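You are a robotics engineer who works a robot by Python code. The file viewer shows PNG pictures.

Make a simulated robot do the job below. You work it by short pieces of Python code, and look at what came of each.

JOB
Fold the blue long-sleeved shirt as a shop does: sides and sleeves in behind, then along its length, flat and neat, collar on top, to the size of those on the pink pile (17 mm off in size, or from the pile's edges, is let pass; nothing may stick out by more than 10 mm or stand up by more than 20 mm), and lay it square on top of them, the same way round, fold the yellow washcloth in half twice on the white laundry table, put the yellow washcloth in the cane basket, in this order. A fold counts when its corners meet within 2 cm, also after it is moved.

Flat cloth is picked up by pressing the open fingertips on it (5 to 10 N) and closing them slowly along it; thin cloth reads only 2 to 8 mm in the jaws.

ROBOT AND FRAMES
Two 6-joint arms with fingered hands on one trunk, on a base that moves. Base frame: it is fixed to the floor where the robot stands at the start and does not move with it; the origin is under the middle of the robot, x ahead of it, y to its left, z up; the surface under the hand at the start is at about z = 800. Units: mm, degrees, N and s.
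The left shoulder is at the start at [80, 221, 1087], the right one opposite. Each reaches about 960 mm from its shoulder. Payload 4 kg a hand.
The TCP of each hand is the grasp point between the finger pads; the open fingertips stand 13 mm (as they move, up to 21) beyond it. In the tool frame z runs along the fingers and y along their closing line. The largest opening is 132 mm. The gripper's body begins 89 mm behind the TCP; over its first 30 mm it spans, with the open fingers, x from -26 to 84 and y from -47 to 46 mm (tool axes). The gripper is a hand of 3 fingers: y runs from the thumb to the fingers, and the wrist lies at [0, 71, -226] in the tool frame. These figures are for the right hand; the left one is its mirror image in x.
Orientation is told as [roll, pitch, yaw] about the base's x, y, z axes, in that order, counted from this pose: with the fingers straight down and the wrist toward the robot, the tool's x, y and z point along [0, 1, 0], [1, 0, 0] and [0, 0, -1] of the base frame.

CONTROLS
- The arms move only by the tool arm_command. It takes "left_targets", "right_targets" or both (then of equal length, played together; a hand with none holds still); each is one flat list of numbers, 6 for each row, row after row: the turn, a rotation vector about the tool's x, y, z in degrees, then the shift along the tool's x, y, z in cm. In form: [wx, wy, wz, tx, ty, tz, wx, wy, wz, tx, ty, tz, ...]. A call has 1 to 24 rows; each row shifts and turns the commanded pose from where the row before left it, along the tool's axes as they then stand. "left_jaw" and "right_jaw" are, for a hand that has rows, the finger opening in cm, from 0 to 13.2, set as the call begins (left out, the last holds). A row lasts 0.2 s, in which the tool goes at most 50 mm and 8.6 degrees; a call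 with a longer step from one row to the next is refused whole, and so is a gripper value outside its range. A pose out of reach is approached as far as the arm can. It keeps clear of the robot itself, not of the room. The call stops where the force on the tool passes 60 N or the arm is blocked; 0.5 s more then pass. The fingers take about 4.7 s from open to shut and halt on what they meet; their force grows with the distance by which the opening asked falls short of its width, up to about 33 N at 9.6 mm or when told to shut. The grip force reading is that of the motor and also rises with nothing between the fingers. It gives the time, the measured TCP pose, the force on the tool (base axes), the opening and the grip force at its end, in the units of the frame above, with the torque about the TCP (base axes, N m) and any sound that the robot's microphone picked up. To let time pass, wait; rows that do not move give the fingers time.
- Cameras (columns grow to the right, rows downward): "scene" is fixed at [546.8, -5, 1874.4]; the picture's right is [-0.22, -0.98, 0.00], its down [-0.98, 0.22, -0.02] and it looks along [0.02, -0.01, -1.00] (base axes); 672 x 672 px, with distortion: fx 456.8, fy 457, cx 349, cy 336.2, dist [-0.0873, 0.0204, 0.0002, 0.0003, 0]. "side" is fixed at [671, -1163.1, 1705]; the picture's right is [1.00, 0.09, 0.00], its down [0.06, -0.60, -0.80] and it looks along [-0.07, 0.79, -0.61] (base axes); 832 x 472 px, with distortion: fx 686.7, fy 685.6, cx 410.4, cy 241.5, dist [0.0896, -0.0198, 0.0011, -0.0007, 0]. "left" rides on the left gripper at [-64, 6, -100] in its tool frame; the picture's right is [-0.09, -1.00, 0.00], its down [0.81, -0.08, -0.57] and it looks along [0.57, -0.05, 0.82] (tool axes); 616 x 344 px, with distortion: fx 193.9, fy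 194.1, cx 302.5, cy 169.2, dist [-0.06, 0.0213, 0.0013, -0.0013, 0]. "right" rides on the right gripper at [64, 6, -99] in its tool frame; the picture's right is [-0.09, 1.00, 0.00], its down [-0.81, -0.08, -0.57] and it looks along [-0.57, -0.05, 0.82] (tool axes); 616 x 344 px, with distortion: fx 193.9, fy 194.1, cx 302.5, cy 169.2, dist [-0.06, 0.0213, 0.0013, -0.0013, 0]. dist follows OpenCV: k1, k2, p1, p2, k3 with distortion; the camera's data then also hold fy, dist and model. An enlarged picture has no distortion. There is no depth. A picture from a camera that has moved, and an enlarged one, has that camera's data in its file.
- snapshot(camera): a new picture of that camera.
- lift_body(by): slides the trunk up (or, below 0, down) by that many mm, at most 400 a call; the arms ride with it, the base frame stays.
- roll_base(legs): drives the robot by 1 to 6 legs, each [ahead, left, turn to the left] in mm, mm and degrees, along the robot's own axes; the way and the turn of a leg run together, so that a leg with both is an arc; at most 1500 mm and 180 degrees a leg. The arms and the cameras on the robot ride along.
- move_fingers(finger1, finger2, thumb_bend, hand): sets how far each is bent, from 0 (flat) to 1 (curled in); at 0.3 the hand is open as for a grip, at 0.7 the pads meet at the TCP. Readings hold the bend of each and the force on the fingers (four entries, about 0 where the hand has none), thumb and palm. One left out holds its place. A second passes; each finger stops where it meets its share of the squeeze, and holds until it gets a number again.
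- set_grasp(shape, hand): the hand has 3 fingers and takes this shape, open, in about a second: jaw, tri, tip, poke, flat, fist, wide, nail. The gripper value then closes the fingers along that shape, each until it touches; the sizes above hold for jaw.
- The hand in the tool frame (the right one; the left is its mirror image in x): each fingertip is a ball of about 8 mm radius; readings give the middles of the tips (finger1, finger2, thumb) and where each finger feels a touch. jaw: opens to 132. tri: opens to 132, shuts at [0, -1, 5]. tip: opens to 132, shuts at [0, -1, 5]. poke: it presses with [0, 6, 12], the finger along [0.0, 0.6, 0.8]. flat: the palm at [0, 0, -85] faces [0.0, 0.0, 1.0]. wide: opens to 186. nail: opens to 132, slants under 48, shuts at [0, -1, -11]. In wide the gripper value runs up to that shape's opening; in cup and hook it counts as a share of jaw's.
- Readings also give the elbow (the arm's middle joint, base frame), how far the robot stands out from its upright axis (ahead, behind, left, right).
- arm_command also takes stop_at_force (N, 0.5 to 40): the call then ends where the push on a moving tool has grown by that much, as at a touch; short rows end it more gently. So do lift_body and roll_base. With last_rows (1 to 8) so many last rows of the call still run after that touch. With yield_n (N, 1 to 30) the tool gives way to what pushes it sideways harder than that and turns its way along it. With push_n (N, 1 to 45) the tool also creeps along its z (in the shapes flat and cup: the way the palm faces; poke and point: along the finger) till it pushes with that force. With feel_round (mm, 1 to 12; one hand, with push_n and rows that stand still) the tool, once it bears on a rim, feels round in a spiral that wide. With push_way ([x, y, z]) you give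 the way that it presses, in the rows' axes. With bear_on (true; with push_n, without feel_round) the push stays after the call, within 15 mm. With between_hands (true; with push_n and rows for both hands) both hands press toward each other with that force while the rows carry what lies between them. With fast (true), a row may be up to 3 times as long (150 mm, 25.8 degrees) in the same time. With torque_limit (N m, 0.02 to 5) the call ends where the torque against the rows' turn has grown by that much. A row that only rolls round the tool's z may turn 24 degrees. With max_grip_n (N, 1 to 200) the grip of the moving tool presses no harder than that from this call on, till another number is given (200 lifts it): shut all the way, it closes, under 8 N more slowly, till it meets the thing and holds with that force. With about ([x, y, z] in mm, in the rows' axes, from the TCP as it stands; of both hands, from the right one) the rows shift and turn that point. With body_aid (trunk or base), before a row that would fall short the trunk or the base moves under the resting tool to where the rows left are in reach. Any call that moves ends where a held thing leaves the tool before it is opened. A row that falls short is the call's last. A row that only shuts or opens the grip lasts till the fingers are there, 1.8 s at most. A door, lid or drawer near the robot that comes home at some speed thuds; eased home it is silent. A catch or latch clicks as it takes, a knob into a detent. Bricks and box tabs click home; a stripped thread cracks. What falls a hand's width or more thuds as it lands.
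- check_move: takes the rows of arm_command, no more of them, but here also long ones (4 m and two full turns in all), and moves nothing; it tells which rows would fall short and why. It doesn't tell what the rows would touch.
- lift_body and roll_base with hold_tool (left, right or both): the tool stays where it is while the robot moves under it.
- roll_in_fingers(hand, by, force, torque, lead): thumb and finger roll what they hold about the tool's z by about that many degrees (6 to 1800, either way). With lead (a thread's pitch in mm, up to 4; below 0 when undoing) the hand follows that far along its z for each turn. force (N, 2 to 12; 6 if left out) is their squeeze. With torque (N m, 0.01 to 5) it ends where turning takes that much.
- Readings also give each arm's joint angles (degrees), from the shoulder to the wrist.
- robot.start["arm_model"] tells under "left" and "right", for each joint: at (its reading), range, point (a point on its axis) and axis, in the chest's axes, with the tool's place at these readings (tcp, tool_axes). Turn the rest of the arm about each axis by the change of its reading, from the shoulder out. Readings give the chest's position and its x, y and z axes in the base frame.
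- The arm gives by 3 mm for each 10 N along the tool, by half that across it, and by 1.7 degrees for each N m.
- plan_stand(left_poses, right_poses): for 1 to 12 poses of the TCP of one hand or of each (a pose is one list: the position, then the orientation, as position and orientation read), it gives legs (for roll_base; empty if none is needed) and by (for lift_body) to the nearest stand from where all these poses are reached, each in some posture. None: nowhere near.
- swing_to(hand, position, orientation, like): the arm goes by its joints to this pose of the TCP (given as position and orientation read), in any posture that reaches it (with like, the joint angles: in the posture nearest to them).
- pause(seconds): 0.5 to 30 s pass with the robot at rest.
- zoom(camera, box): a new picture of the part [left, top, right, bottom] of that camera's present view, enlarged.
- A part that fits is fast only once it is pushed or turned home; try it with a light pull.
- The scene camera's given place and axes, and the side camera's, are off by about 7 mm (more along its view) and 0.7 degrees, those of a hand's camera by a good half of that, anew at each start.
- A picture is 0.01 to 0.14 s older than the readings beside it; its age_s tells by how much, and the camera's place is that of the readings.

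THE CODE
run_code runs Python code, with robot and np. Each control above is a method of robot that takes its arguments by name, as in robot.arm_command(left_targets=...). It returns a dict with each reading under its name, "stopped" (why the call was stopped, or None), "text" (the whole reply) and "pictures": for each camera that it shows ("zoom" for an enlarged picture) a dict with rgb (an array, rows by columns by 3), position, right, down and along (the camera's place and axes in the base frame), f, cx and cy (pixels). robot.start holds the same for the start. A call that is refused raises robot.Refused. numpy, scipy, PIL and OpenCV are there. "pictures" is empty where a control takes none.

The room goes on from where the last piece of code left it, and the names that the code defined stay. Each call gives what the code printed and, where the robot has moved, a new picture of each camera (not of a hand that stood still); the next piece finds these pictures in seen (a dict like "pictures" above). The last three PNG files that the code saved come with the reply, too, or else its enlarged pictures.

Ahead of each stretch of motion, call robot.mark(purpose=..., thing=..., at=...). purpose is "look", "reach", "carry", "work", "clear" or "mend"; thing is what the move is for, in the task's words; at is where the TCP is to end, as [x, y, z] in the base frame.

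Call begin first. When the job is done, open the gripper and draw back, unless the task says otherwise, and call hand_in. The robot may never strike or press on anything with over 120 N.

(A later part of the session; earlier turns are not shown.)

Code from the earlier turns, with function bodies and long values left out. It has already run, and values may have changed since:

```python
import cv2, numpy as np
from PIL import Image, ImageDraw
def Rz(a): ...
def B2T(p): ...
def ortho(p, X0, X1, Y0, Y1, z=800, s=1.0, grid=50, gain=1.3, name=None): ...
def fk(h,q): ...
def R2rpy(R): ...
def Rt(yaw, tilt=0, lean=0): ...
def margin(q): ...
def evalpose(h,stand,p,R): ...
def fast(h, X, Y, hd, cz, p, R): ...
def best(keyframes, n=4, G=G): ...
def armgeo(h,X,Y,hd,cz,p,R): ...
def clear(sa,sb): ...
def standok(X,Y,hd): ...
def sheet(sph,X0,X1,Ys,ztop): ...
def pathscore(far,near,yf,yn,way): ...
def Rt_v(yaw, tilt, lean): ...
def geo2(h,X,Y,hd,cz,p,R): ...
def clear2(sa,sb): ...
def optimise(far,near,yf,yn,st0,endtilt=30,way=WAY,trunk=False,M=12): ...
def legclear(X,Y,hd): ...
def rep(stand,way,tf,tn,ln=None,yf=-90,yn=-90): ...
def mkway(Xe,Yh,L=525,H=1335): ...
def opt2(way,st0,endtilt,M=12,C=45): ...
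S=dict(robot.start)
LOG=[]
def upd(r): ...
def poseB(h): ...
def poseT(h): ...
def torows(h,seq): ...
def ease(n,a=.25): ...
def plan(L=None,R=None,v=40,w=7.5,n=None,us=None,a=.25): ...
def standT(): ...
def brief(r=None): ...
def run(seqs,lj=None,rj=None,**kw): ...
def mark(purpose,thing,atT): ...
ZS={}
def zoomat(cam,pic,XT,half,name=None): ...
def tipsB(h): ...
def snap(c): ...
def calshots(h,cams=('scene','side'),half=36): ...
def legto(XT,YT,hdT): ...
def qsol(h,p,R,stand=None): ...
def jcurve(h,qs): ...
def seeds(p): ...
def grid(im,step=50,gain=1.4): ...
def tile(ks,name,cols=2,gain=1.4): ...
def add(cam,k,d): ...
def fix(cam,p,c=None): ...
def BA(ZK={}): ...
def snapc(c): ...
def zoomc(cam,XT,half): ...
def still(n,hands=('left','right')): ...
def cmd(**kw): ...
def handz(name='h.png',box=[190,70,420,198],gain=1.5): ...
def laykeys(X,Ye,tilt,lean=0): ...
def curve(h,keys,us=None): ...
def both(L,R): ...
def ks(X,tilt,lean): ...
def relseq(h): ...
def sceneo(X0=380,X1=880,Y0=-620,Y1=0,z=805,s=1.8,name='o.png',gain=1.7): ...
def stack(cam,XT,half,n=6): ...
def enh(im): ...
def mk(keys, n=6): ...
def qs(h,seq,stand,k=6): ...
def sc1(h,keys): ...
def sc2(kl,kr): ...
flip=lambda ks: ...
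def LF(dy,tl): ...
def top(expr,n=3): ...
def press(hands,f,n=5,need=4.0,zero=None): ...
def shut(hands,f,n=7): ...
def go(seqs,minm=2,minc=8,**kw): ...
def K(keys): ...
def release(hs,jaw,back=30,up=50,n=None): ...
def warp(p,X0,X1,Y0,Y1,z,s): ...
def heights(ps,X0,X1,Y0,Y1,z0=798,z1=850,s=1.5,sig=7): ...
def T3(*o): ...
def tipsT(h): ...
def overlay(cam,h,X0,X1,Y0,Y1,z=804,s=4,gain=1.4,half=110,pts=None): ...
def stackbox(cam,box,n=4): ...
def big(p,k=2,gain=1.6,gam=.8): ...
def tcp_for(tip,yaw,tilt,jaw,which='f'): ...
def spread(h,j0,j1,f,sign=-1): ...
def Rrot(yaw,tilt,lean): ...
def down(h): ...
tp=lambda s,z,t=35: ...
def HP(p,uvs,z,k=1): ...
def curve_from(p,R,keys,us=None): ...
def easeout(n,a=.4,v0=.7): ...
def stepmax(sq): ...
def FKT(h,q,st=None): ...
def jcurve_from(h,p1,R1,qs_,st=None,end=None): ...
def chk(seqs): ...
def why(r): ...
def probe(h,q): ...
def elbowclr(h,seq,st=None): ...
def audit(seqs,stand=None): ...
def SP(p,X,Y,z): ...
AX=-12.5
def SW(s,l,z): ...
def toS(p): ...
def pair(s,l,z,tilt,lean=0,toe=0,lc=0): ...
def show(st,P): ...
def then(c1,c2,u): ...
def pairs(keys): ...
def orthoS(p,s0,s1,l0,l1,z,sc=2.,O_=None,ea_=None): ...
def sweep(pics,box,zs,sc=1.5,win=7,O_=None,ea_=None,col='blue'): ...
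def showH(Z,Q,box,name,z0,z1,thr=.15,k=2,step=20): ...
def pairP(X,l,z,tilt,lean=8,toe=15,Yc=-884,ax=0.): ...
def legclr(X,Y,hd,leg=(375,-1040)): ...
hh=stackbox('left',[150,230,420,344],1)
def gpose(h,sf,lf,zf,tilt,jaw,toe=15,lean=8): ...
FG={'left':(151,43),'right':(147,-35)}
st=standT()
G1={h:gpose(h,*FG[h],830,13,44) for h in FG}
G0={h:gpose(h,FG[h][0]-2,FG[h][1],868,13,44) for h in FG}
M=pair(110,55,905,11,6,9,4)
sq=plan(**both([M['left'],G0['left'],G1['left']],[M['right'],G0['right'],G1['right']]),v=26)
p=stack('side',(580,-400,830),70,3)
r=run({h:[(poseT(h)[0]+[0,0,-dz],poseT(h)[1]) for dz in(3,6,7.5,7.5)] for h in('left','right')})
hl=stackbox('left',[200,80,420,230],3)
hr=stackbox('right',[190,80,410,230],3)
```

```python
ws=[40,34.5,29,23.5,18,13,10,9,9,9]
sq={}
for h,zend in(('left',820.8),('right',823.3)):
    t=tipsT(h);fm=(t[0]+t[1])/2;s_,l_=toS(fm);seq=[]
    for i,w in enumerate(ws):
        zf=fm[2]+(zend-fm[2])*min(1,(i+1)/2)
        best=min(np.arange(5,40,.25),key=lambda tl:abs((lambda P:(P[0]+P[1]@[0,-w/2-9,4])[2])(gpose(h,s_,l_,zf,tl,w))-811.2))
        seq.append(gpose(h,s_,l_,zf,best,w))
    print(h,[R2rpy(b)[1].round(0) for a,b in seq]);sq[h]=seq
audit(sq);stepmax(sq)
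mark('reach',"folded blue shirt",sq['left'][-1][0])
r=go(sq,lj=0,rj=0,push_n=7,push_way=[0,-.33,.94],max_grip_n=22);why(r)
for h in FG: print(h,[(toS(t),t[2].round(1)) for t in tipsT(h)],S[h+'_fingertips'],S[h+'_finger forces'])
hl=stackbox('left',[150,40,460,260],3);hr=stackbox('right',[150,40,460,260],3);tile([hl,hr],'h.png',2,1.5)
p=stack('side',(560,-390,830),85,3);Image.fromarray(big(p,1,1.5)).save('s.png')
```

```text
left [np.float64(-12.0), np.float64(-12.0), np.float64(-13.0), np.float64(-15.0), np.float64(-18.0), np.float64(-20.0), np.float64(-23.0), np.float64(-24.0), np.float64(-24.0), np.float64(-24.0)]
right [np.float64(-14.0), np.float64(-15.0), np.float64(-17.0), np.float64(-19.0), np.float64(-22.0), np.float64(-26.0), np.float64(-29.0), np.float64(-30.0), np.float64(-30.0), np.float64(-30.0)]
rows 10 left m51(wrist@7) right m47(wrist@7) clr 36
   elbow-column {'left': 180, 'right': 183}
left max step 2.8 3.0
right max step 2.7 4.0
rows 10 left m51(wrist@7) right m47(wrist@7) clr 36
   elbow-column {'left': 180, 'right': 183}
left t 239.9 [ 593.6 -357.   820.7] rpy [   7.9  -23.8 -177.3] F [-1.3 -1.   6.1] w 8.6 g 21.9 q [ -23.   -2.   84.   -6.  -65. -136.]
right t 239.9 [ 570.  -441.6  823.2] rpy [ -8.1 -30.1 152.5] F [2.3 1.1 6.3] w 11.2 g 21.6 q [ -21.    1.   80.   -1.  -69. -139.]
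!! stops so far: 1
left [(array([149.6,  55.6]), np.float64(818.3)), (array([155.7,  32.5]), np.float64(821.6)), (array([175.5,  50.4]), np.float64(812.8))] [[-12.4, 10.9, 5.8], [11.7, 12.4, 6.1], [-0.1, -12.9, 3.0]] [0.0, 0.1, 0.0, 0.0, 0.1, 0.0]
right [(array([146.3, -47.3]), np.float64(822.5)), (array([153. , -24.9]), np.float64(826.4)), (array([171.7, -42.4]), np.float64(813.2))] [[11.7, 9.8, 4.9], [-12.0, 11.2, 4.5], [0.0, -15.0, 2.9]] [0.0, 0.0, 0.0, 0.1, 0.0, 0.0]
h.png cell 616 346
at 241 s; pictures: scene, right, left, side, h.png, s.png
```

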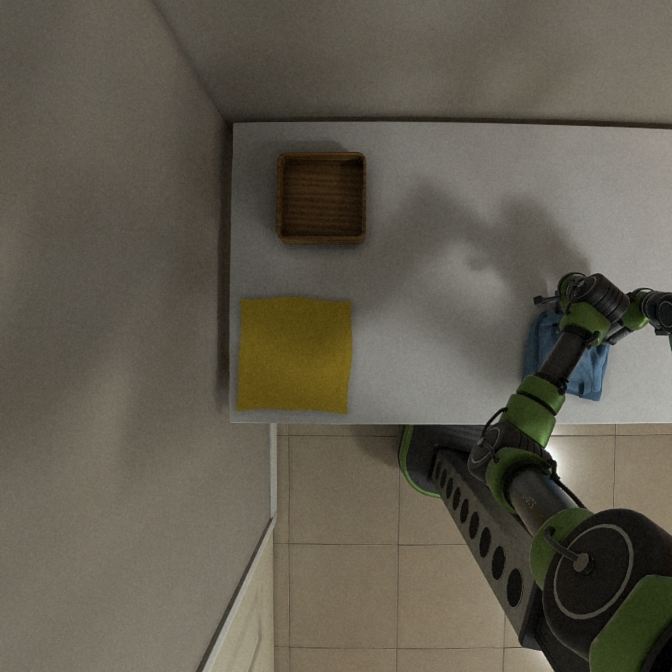

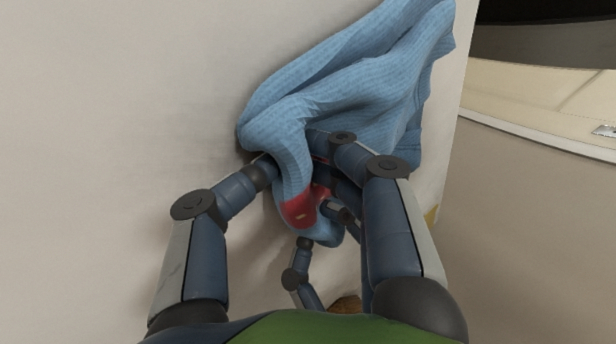

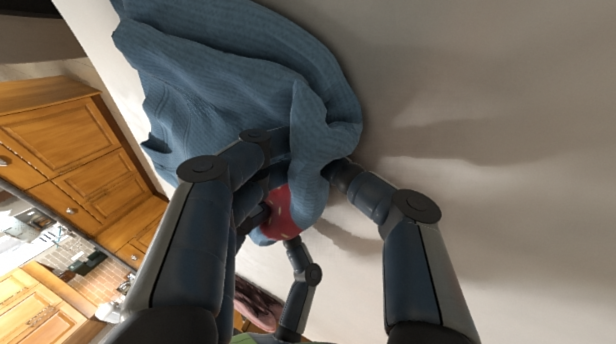

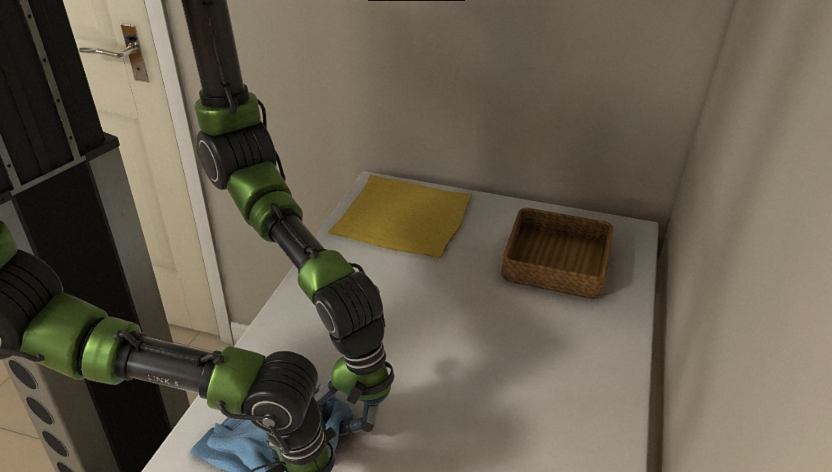

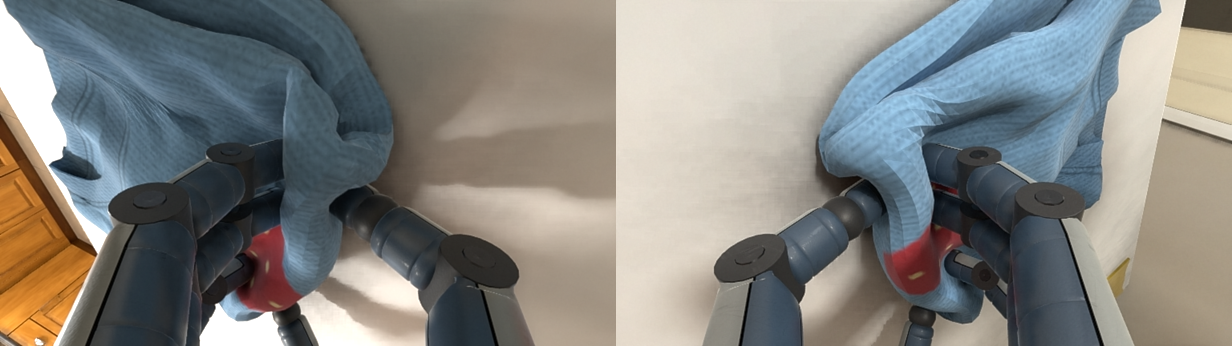

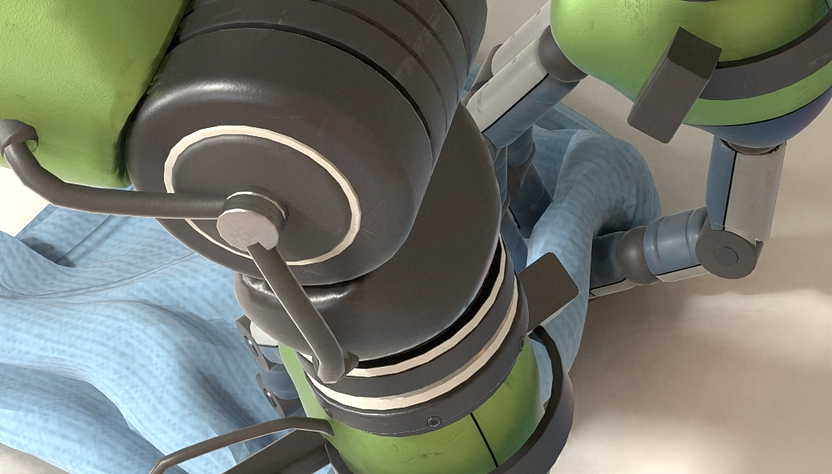

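```python
GP={h:poseT(h) for h in('left','right')};C0=(GP['left'][0]+GP['right'][0])/2;print(toS(C0),C0)
TL0={'left':23.8,'right':30.1}
def carry(c,ax,tilt=None,dz=None):
    # c: midpoint of the two TCPs, ax: shirt axis heading, tilt: None = as grasped
    out={}
    for h,sg in(('left',1),('right',-1)):
        d=Rz(ax-AX)@(GP[h][0]-C0);tl=TL0[h] if tilt is None else (tilt[h] if isinstance(tilt,dict) else tilt)
        out[h]=(np.array(c,float)+d,Rt(ax+180+sg*15,tl,sg*8))
    return out
def seqP(Ps): return both([P['left'] for P in Ps],[P['right'] for P in Ps])
l0=toS(C0)[1]
Ps=[carry(SW(159,l0,852),AX,25),carry(SW(140,l0,912),AX,18),carry(SW(122,l0-4,975),AX+2,9),carry(SW(130,l0-30,1052),-0.5,0)]
sq=plan(**seqP(Ps),v=18,w=4);audit(sq);qs('left',sq['left'],standT(),4);qs('right',sq['right'],standT(),4);chk(sq)
```

```text
[162.8   4. ] [ 581.8 -399.3  822. ]
rows 19 left m18(elb@18) right m12(elb@18) clr 8
   elbow-column {'left': 170, 'right': 167}
    [-23, -2, 84, -6, -65, -136]    [-23, -4, 93, -6, -72, -137]    [-29, -11, 111, -13, -77, -131]    [-37, -15, 124, -24, -85, -123]    [-46, -11, 129, -35, -95, -115]
    [-21, 1, 80, -1, -69, -139]    [-24, -5, 94, -6, -72, -136]    [-29, -12, 112, -13, -77, -132]    [-34, -16, 125, -18, -80, -134]    [-30, -17, 134, -16, -80, -145]
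every row is in reach
left fingertips at the last pose, as now bent (base frame): [[433.0, -481.0, 1042.0], [432.0, -505.0, 1046.0], [457.0, -492.0, 1047.0]]
right fingertips at the last pose, as now bent (base frame): [[405.0, -582.0, 1046.0], [416.0, -560.0, 1049.0], [433.0, -584.0, 1049.0]]
at 243 s; pictures: scene, side
```

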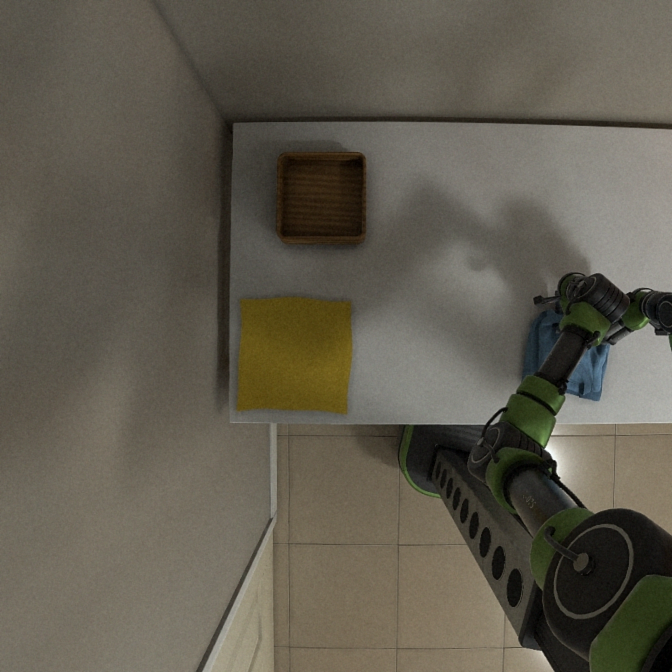

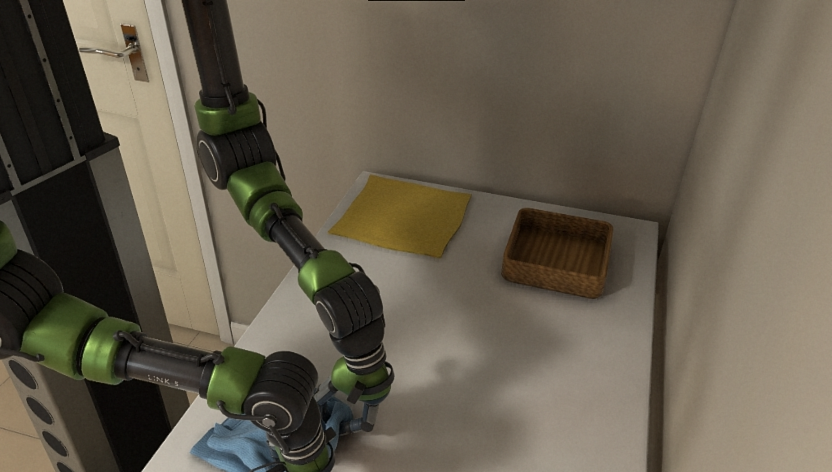

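```python
def carry(c,ax,tilt=None,lean=8):
    out={}
    for h,sg in(('left',1),('right',-1)):
        d=Rz(ax-AX)@(GP[h][0]-C0);tl=TL0[h] if tilt is None else (tilt[h] if isinstance(tilt,dict) else tilt)
        out[h]=(np.array(c,float)+d,Rt(ax+180+sg*15,tl,sg*lean))
    return out
Ps=[carry(SW(159,l0,852),AX,25),carry(SW(140,l0,912),AX,19,9),carry(SW(124,l0-4,975),AX+2,11,10),carry(SW(132,l0-30,1050),-0.5,4,11)]
sq=plan(**seqP(Ps),v=16,w=4)
mark('carry',"folded blue shirt",Ps[-1]['left'][0])
r=go(sq);why(r)
hl=stackbox('left',[120,0,500,260],3);hr=stackbox('right',[120,0,500,260],3);tile([hl,hr],'h.png',2,1.5)
p=stack('side',(540,-410,960),120,3);Image.fromarray(big(p,1,1.5)).save('s.png')
p2=stack('scene',(540,-410,960),70,3);Image.fromarray(big(p2,1,1.8)).save('o.png')
```

```text
rows 21 left m17(elb@20) right m13(elb@20) clr 32
   elbow-column {'left': 168, 'right': 162}
left t 248.5 [ 546.  -378.2 1047.8] rpy [  11.2   -3.9 -166. ] F [-0.2  0.6  1.3] w 8.3 g 9.6 q [ -44.  -12.  130.  -30.  -95. -115.]
right t 248.5 [ 542.7 -466.3 1049.7] rpy [-11.1  -4.2 164.3] F [-0.5 -0.2 -1.2] w 9.6 g 9.6 q [ -25.  -16.  134.   -9.  -82. -149.]
!! stops so far: 1
h.png cell 616 346
at 250 s; pictures: scene, right, left, side, h.png, s.png, o.png
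```

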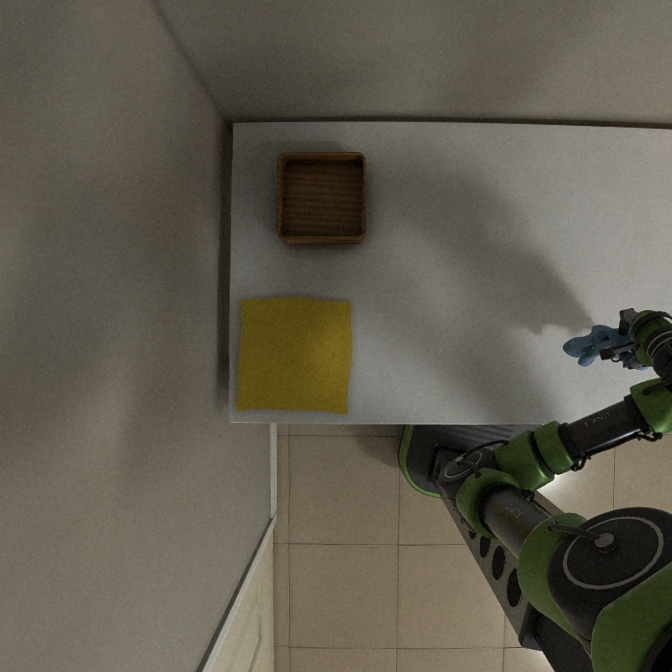

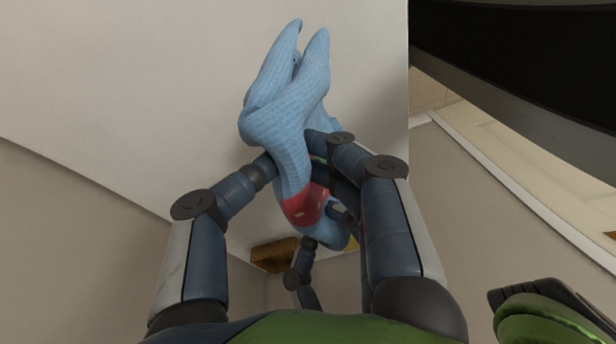

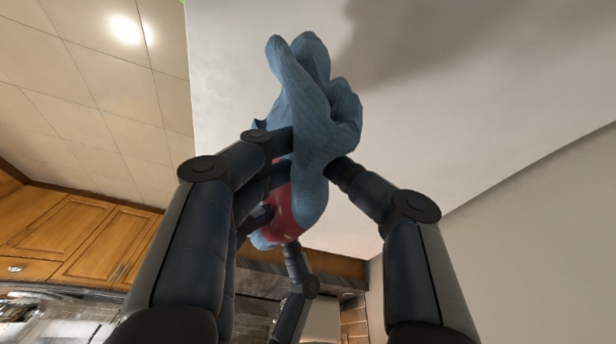

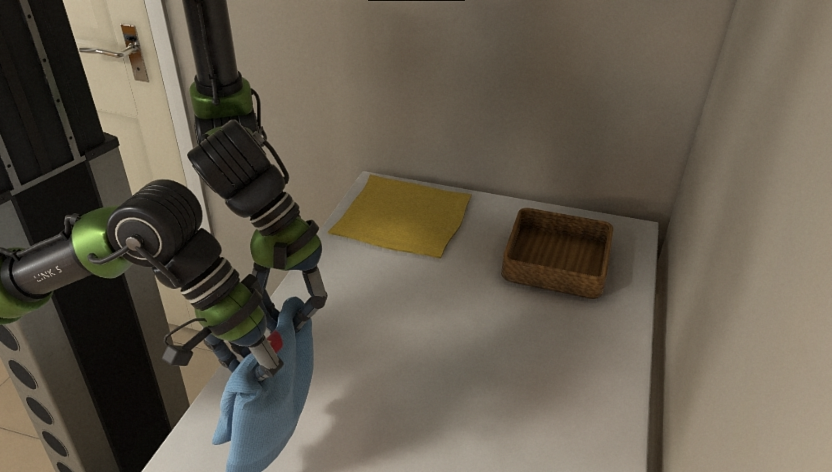

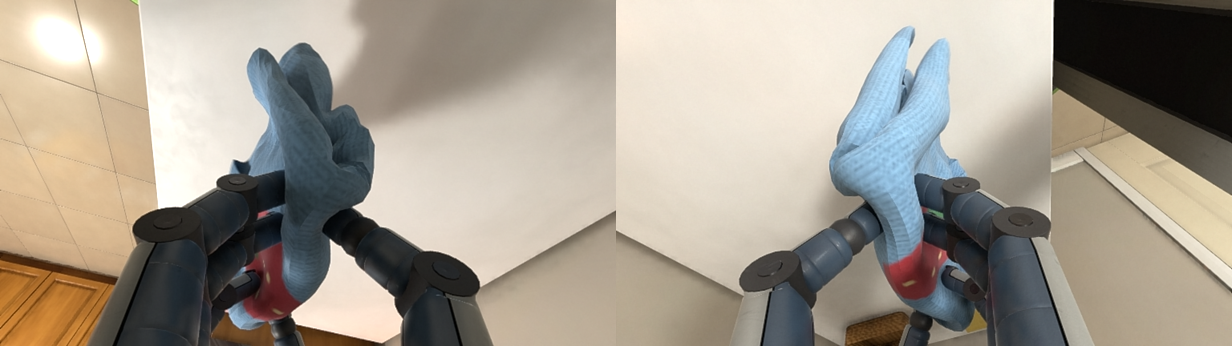

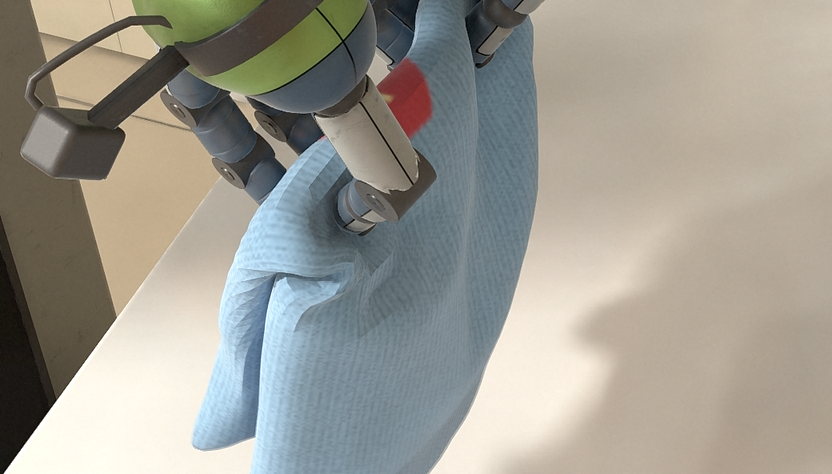

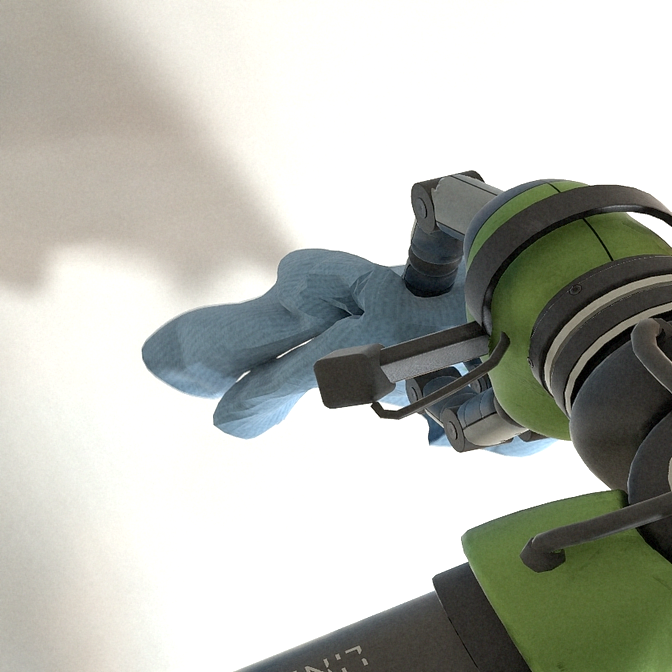

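```python
ps=snapc('side')
print('R shoulder',T3((hr,(945-616,40)),(p,(194,446))))
for uv in[(912-616,27)]:
    for z in(880,890,900): print('hemR',z,HP(hr,[uv],z))
for z in(880,890,900,920,950): print('hemL',z,HP(hl,[(303,44)],z),HP(p2,[(143,352)],z),'shL',HP(hl,[(258,48)],z),HP(p2,[(218,430)],z))
print('collar tip',T3((hl,(233,162)),(p2,(430,445))))
print({h:poseT(h)[0].round(1) for h in GP},S['left_fingertips'],S['right_fingertips'])
pz=stackbox('side',[170,330,370,472],3);Image.fromarray(big(pz,1,1.5)).save('s.png')
a=stackbox('left',[240,20,380,160],3);b=stackbox('right',[230,5,380,160],3);tile([a,b],'h.png',2,1.4)
```

```text
R shoulder (array([ 485.5, -499.3,  913.2]), np.float64(0.6))
hemR 880 [[ 504.8 -510.5  880. ]]
hemR 890 [[ 505.3 -511.9  890. ]]
hemR 900 [[ 505.8 -513.4  900. ]]
hemL 880 [[ 524.1 -343.1  880. ]] [[ 529.1 -336.9  880. ]] shL [[ 488.9 -359.   880. ]] [[ 492.  -373.7  880. ]]
hemL 890 [[ 524.1 -341.3  890. ]] [[ 529.2 -332.3  890. ]] shL [[ 490.3 -356.6  890. ]] [[ 492.4 -368.7  890. ]]
hemL 900 [[ 524.2 -339.5  900. ]] [[ 529.2 -327.7  900. ]] shL [[ 491.8 -354.2  900. ]] [[ 492.8 -363.7  900. ]]
hemL 920 [[ 524.4 -336.   920. ]] [[ 529.3 -318.5  920. ]] shL [[ 494.8 -349.4  920. ]] [[ 493.7 -353.7  920. ]]
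hemL 950 [[ 524.7 -330.7  950. ]] [[ 529.4 -304.6  950. ]] shL [[ 499.2 -342.2  950. ]] [[ 494.9 -338.7  950. ]]
collar tip (array([ 488.2, -465.6,  898.2]), np.float64(0.8))
{'left': array([ 546. , -378.2, 1047.8]), 'right': array([ 542.7, -466.3, 1049.7])} [[-11.9, 9.9, 4.9], [12.0, 11.7, 4.7], [-0.1, -14.1, 3.3]] [[12.7, 8.9, 5.4], [-11.7, 10.0, 5.0], [0.0, -16.3, 3.6]]
h.png cell 616 346
at 253 s; pictures: s.png, h.png
```

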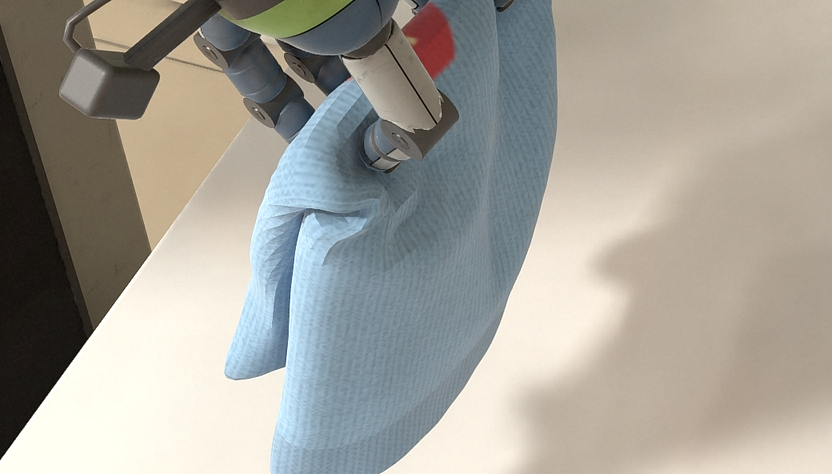

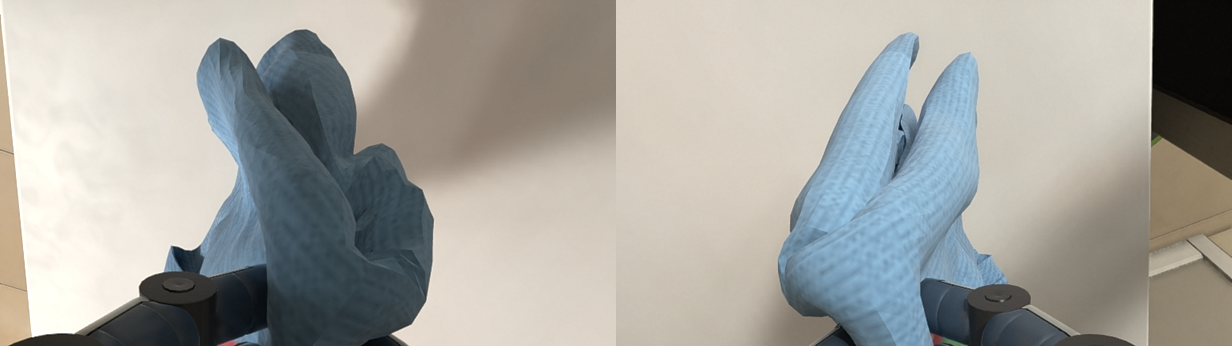

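```python
print(legclr(78,-770,-12.6),[round(legclr(199.6+(78-199.6)*t,-319.7+(-770+319.7)*t,-12.6)) for t in(.6,.7,.8,.9,1)])
mark('carry',"folded blue shirt",[425,-828,1048])
leg=legto(76,-769,-12.6);print(leg)
r=upd(robot.roll_base(legs=[leg]));LOG.append(r);brief(r);why(r);print(np.round(standT(),1))
hl=stackbox('left',[150,0,550,260],4);hr=stackbox('right',[70,0,470,260],4);tile([hl,hr],'h.png',2,1.4)
ZS['pl6']=hl;ZS['pr6']=hr
```

```text
40.67438937103137 [137, 103, 75, 53, 41]
[-19.89544141421891, -469.4893957222029, 0.10000000000000142]
left t 256.4 [ 424.9 -831.5 1047.5] rpy [  11.2   -4.  -166.1] F [-0.7 -0.9  1.2] w 8.3 g 10.0 q [ -44.  -12.  130.  -30.  -95. -115.]
right t 256.4 [ 421.1 -919.7 1050.3] rpy [-10.7  -4.2 164.2] F [ 0.5 -0.1 -0.4] w 9.6 g 9.9 q [ -26.  -16.  134.   -9.  -82. -149.]
!! stops so far: 1
[  79.5 -768.9  -12.6 1518. ]
h.png cell 616 346
at 257 s; pictures: scene, right, left, side, h.png
```

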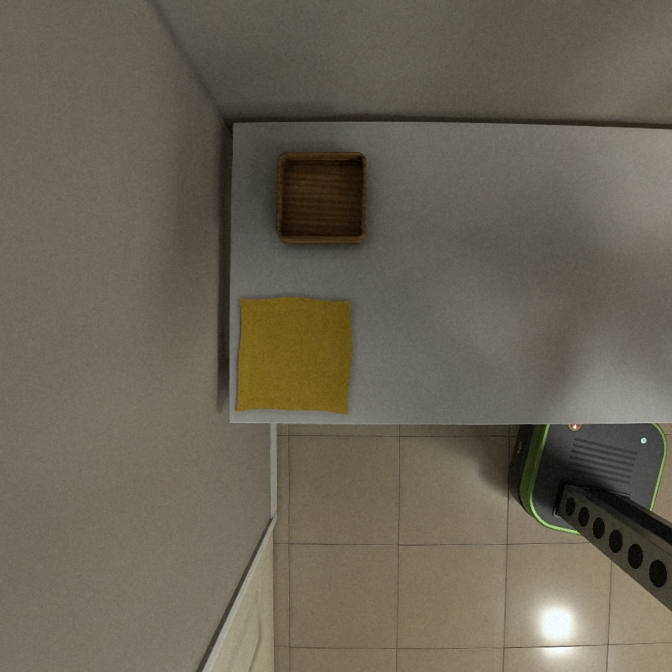

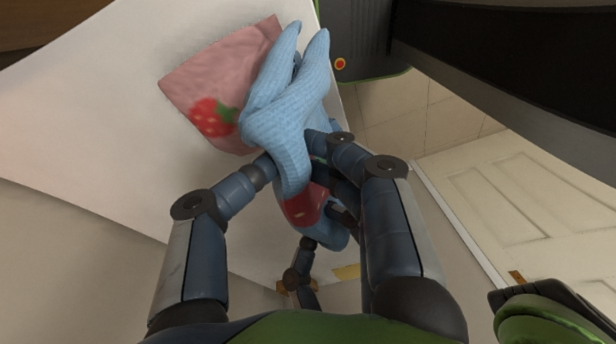

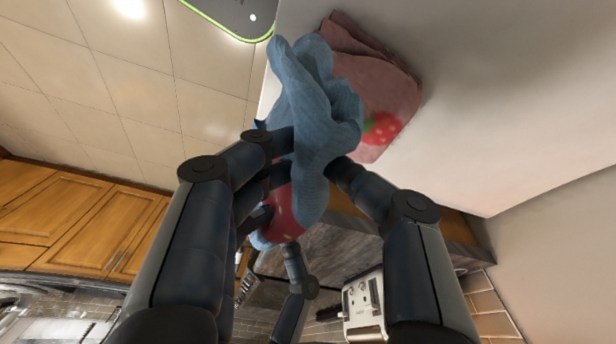

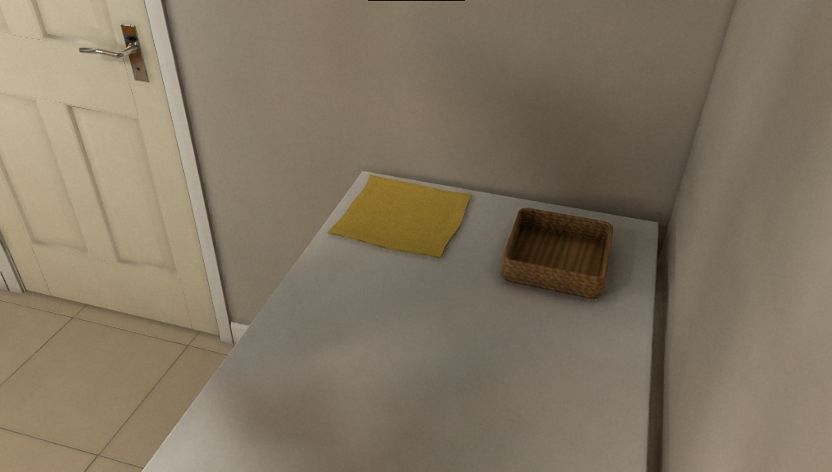

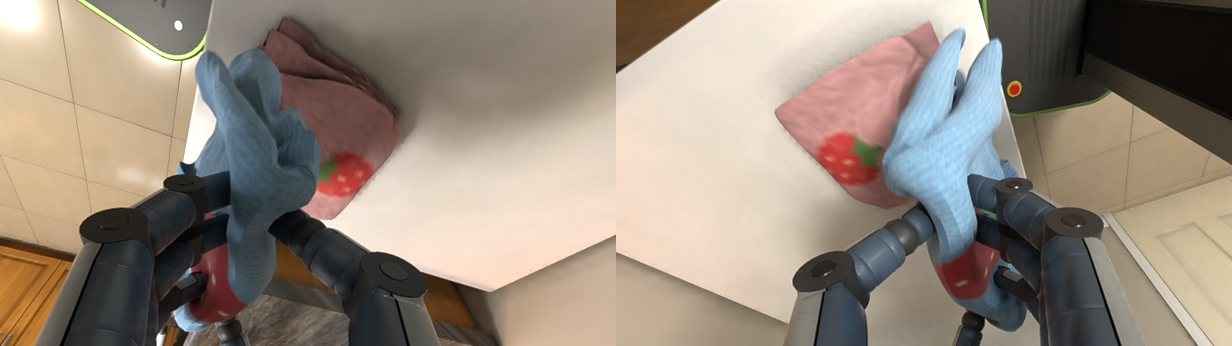

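```python
hl=stackbox('left',[290,0,460,170],5);hr=stackbox('right',[140,0,310,170],5);ZS['pl7']=hl;ZS['pr7']=hr
print(B2T(hl['position']).round(),B2T(hr['position']).round())
ims=[ortho(p,380,660,-1020,-740,z=z,s=2.2,grid=20,gain=1.3) for z in(808,835) for p in(hl,hr)]
Image.fromarray(np.vstack([np.hstack(ims[:2]),np.hstack(ims[2:])])).save('o.png')
```

```text
[ 405. -755. 1133.] [  395. -1005.  1142.]
at 257 s; pictures: o.png
```

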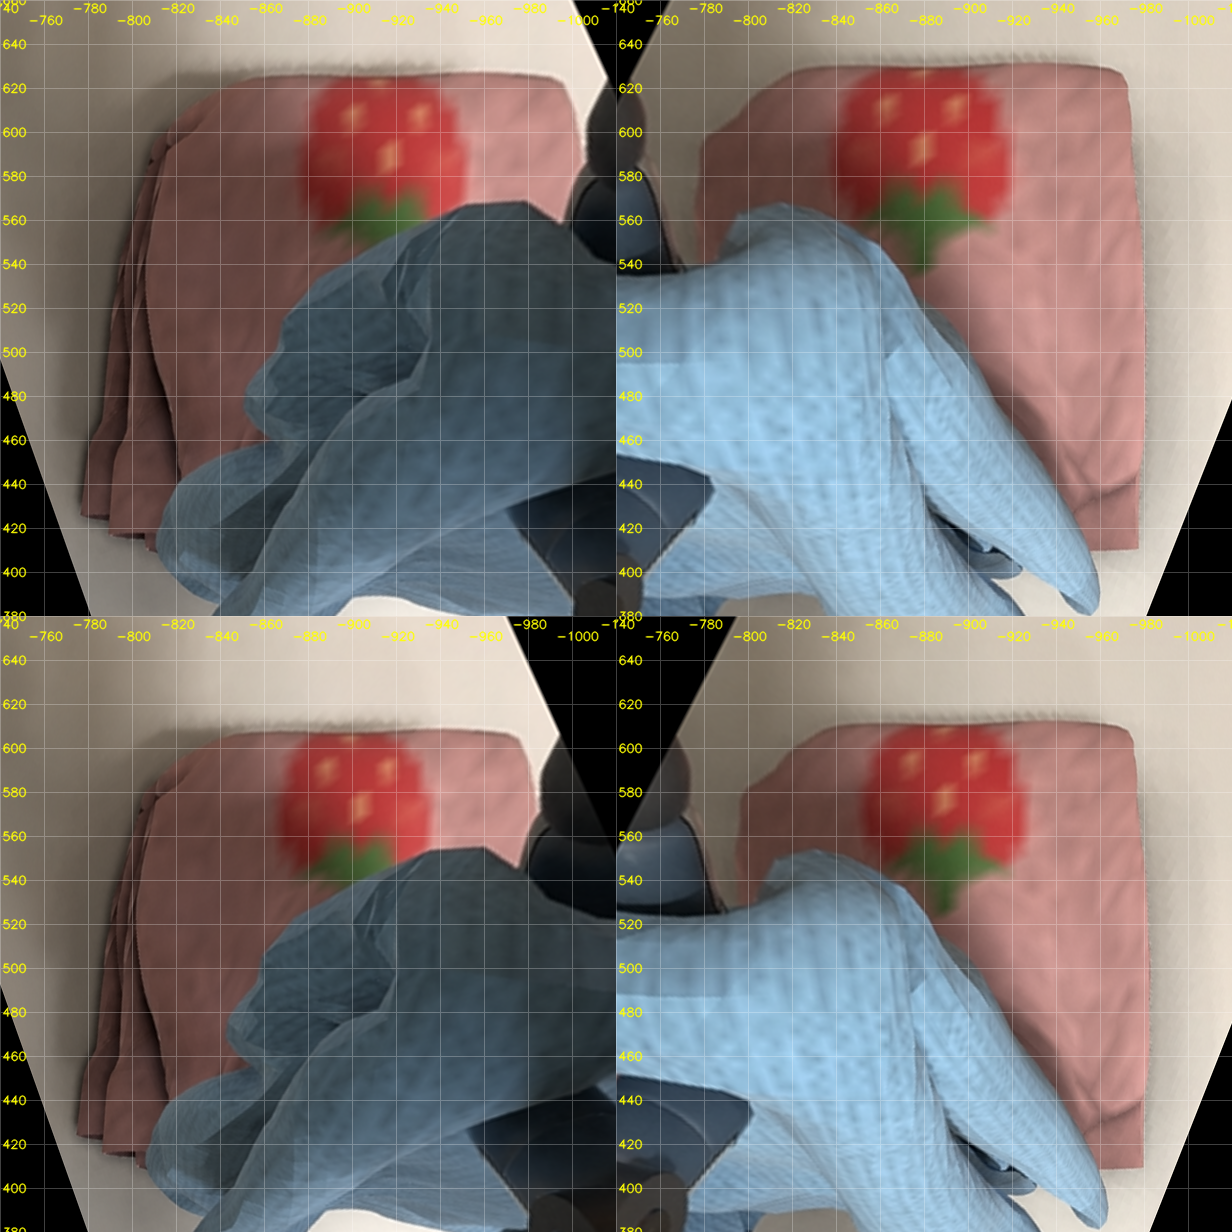

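```python
YC=-890.5;AP=-0.5
Ps=[carry([436,-886,1025],AP,9,10.5),carry([455,YC+1,1000],AP,14,10),carry([492,YC+.7,973],AP,19,9)]
sq=plan(**seqP(Ps),v=12,w=4);audit(sq);qs('right',sq['right'],standT(),3)
allP=Ps+[carry([530,YC,938],AP,23,8.5),carry([560,YC,900],AP,26,8),carry([572,YC,876],AP,None,8)]
sq2=plan(**seqP(allP),v=14,w=4);audit(sq2);qs('right',sq2['right'],standT(),4);chk(sq2)
mark('carry',"folded blue shirt onto the pink pile",allP[-1]['left'][0])
r=go(sq);why(r)
hl=stackbox('left',[100,0,500,230],3);hr=stackbox('right',[110,0,510,230],3);tile([hl,hr],'h.png',2,1.4)
```

```text
rows 13 left m17(elb@0) right m14(elb@0) clr 32
   elbow-column {'left': 178, 'right': 162}
    [-25, -15, 133, -9, -82, -149]    [-21, -13, 128, -5, -83, -152]    [-19, -8, 120, -2, -84, -154]    [-18, -2, 111, -1, -84, -155]    [-18, 0, 107, -1, -85, -155]
rows 23 left m17(elb@0) right m13(elb@0) clr 32
   elbow-column {'left': 178, 'right': 162}
    [-25, -15, 134, -9, -82, -149]    [-21, -12, 127, -5, -83, -152]    [-18, -4, 113, -2, -85, -155]    [-17, 5, 98, 0, -83, -156]    [-16, 13, 81, 1, -77, -157]    [-15, 19, 66, 3, -73, -158]
every row is in reach
left fingertips at the last pose, as now bent (base frame): [[354.0, -946.0, 873.0], [354.0, -970.0, 877.0], [377.0, -957.0, 866.0]]
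right fingertips at the last pose, as now bent (base frame): [[325.0, -1045.0, 877.0], [337.0, -1025.0, 880.0], [351.0, -1046.0, 866.0]]
rows 13 left m17(elb@0) right m14(elb@0) clr 32
   elbow-column {'left': 178, 'right': 162}
left t 261.3 [ 494.7 -847.9  972.5] rpy [   8.9  -18.9 -165.5] F [-1.4 -0.2  0.4] w 8.6 g 9.3 q [ -27.   -1.  108.  -13.  -89. -123.]
right t 261.3 [ 488.7 -935.   974.8] rpy [ -9.3 -18.7 164.6] F [ 1.9 -0.6  0.7] w 9.6 g 9.2 q [ -18.    0.  107.   -1.  -84. -155.]
!! stops so far: 1
h.png cell 616 346
at 261 s; pictures: scene, right, left, side, h.png
```

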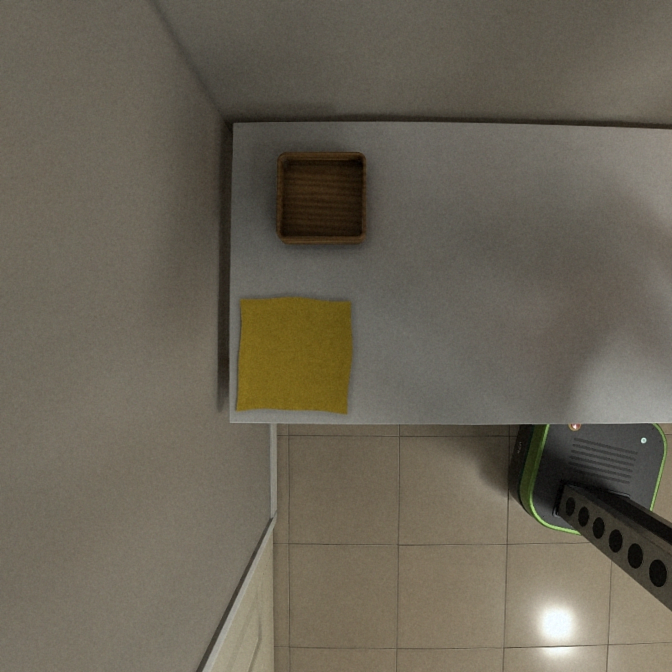

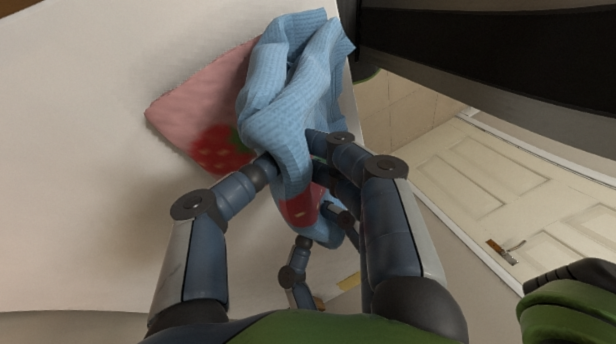

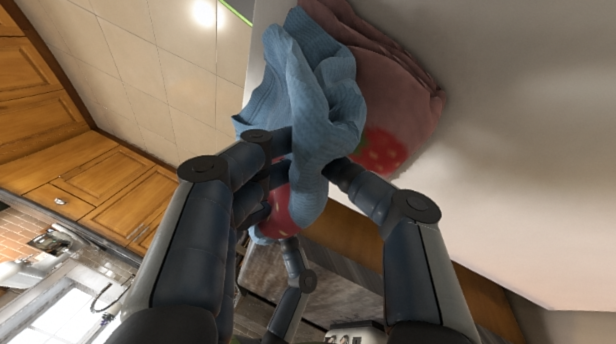

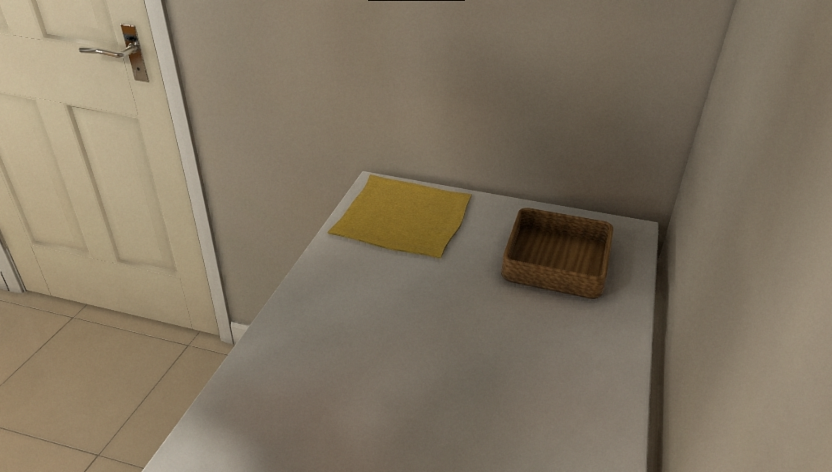

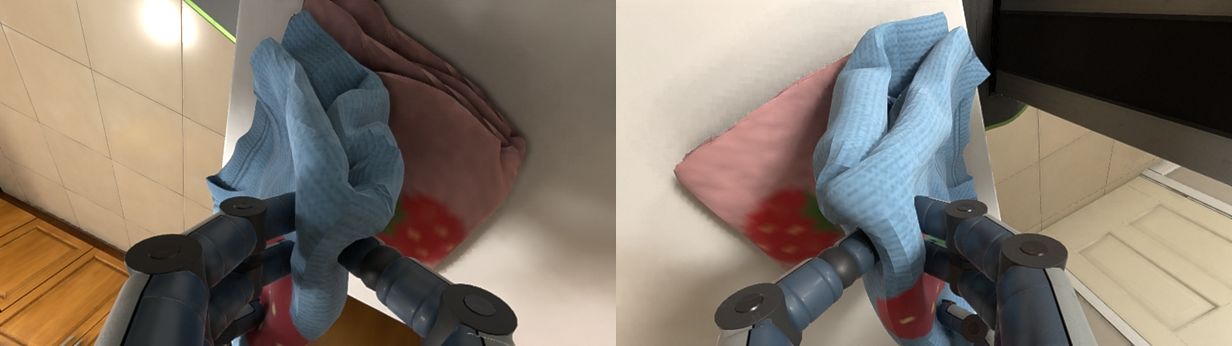

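```python
hl=stackbox('left',[200,0,460,150],4);hr=stackbox('right',[130,0,390,150],4)
print(B2T(hl['position']).round(),B2T(hr['position']).round())
ims=[ortho(p,340,640,-1020,-740,z=835,s=2.2,grid=20,gain=1.3) for p in(hl,hr)]
Image.fromarray(np.hstack(ims)).save('o.png');tile([hl,hr],'h.png',2,1.4)
```

```text
[ 498. -766. 1057.] [  488. -1021.  1067.]
h.png cell 616 346
at 261 s; pictures: o.png, h.png
```

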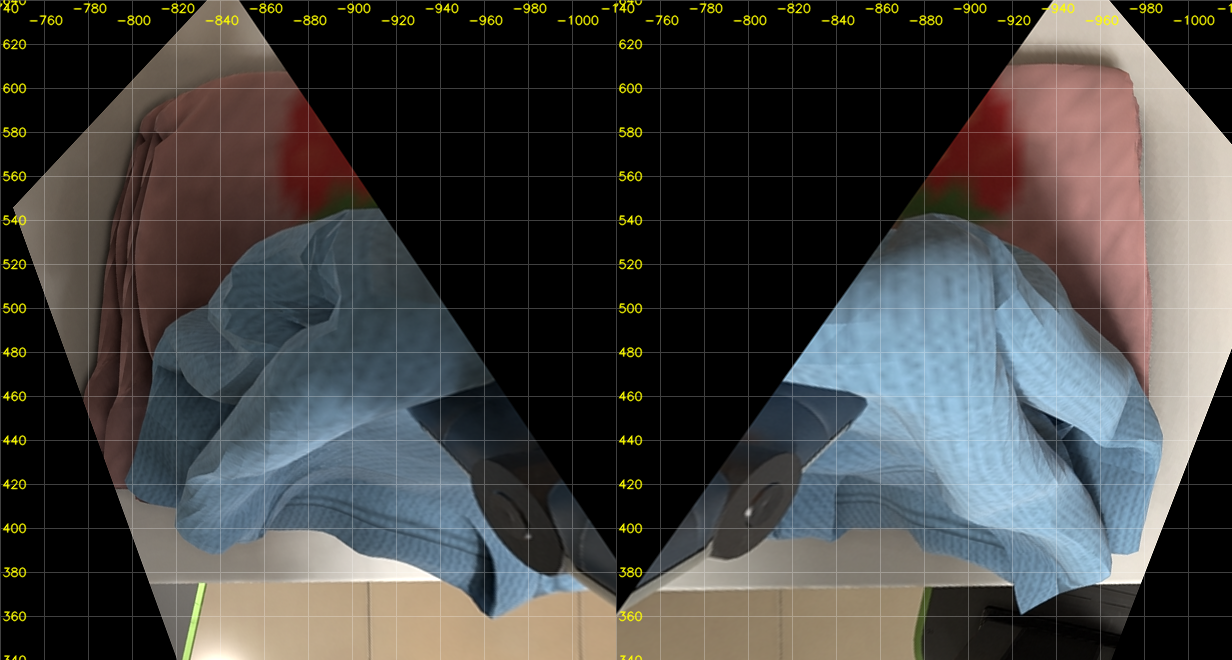

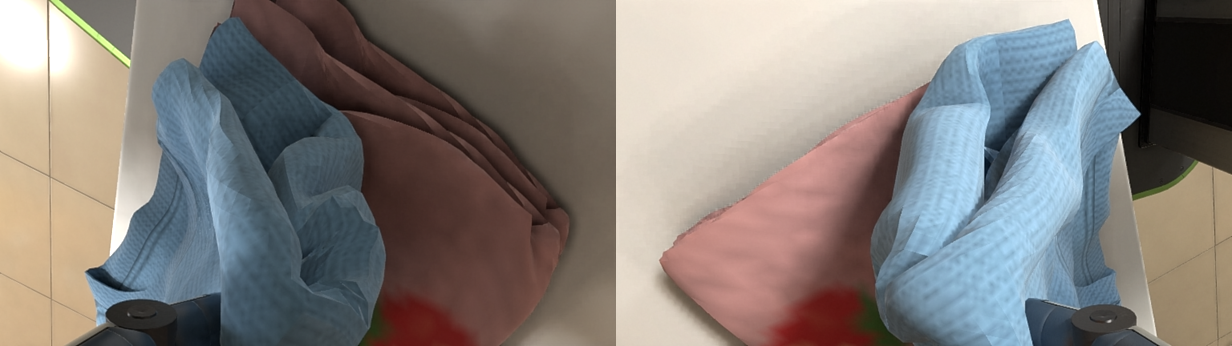

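```python
Ps=[carry([532,YC,940],AP,23,8.5),carry([560,YC,904],AP,26,8),carry([571,YC,882],AP,{'left':25,'right':28},8)]
sq=plan(**seqP(Ps),v=12,w=4)
mark('carry',"folded blue shirt onto the pink pile",Ps[-1]['left'][0])
r=go(sq);why(r)
hl=stackbox('left',[0,0,440,260],4);hr=stackbox('right',[170,0,610,260],4);tile([hl,hr],'h.png',2,1.4)
print(B2T(hl['position']).round(),B2T(hr['position']).round())
ims=[ortho(p,360,660,-1020,-740,z=842,s=2.2,grid=20,gain=1.3) for p in(hl,hr)]
Image.fromarray(np.hstack(ims)).save('o.png')
```

```text
rows 14 left m27(wrist@0) right m31(wrist@0) clr 35
   elbow-column {'left': 199, 'right': 207}
left t 264.4 [ 573.7 -846.4  881.1] rpy [   8.1  -25.2 -165.2] F [-0.9 -0.1  1.9] w 8.6 g 9.9 q [ -18.   12.   77.   -7.  -74. -129.]
right t 264.4 [ 567.6 -934.2  883.6] rpy [ -7.8 -27.8 164.2] F [ 1.8 -0.5  2. ] w 9.6 g 9.9 q [ -16.   18.   69.    2.  -73. -157.]
!! stops so far: 1
h.png cell 616 346
[ 586. -763.  964.] [  581. -1023.   972.]
at 265 s; pictures: scene, right, left, side, h.png, o.png
```

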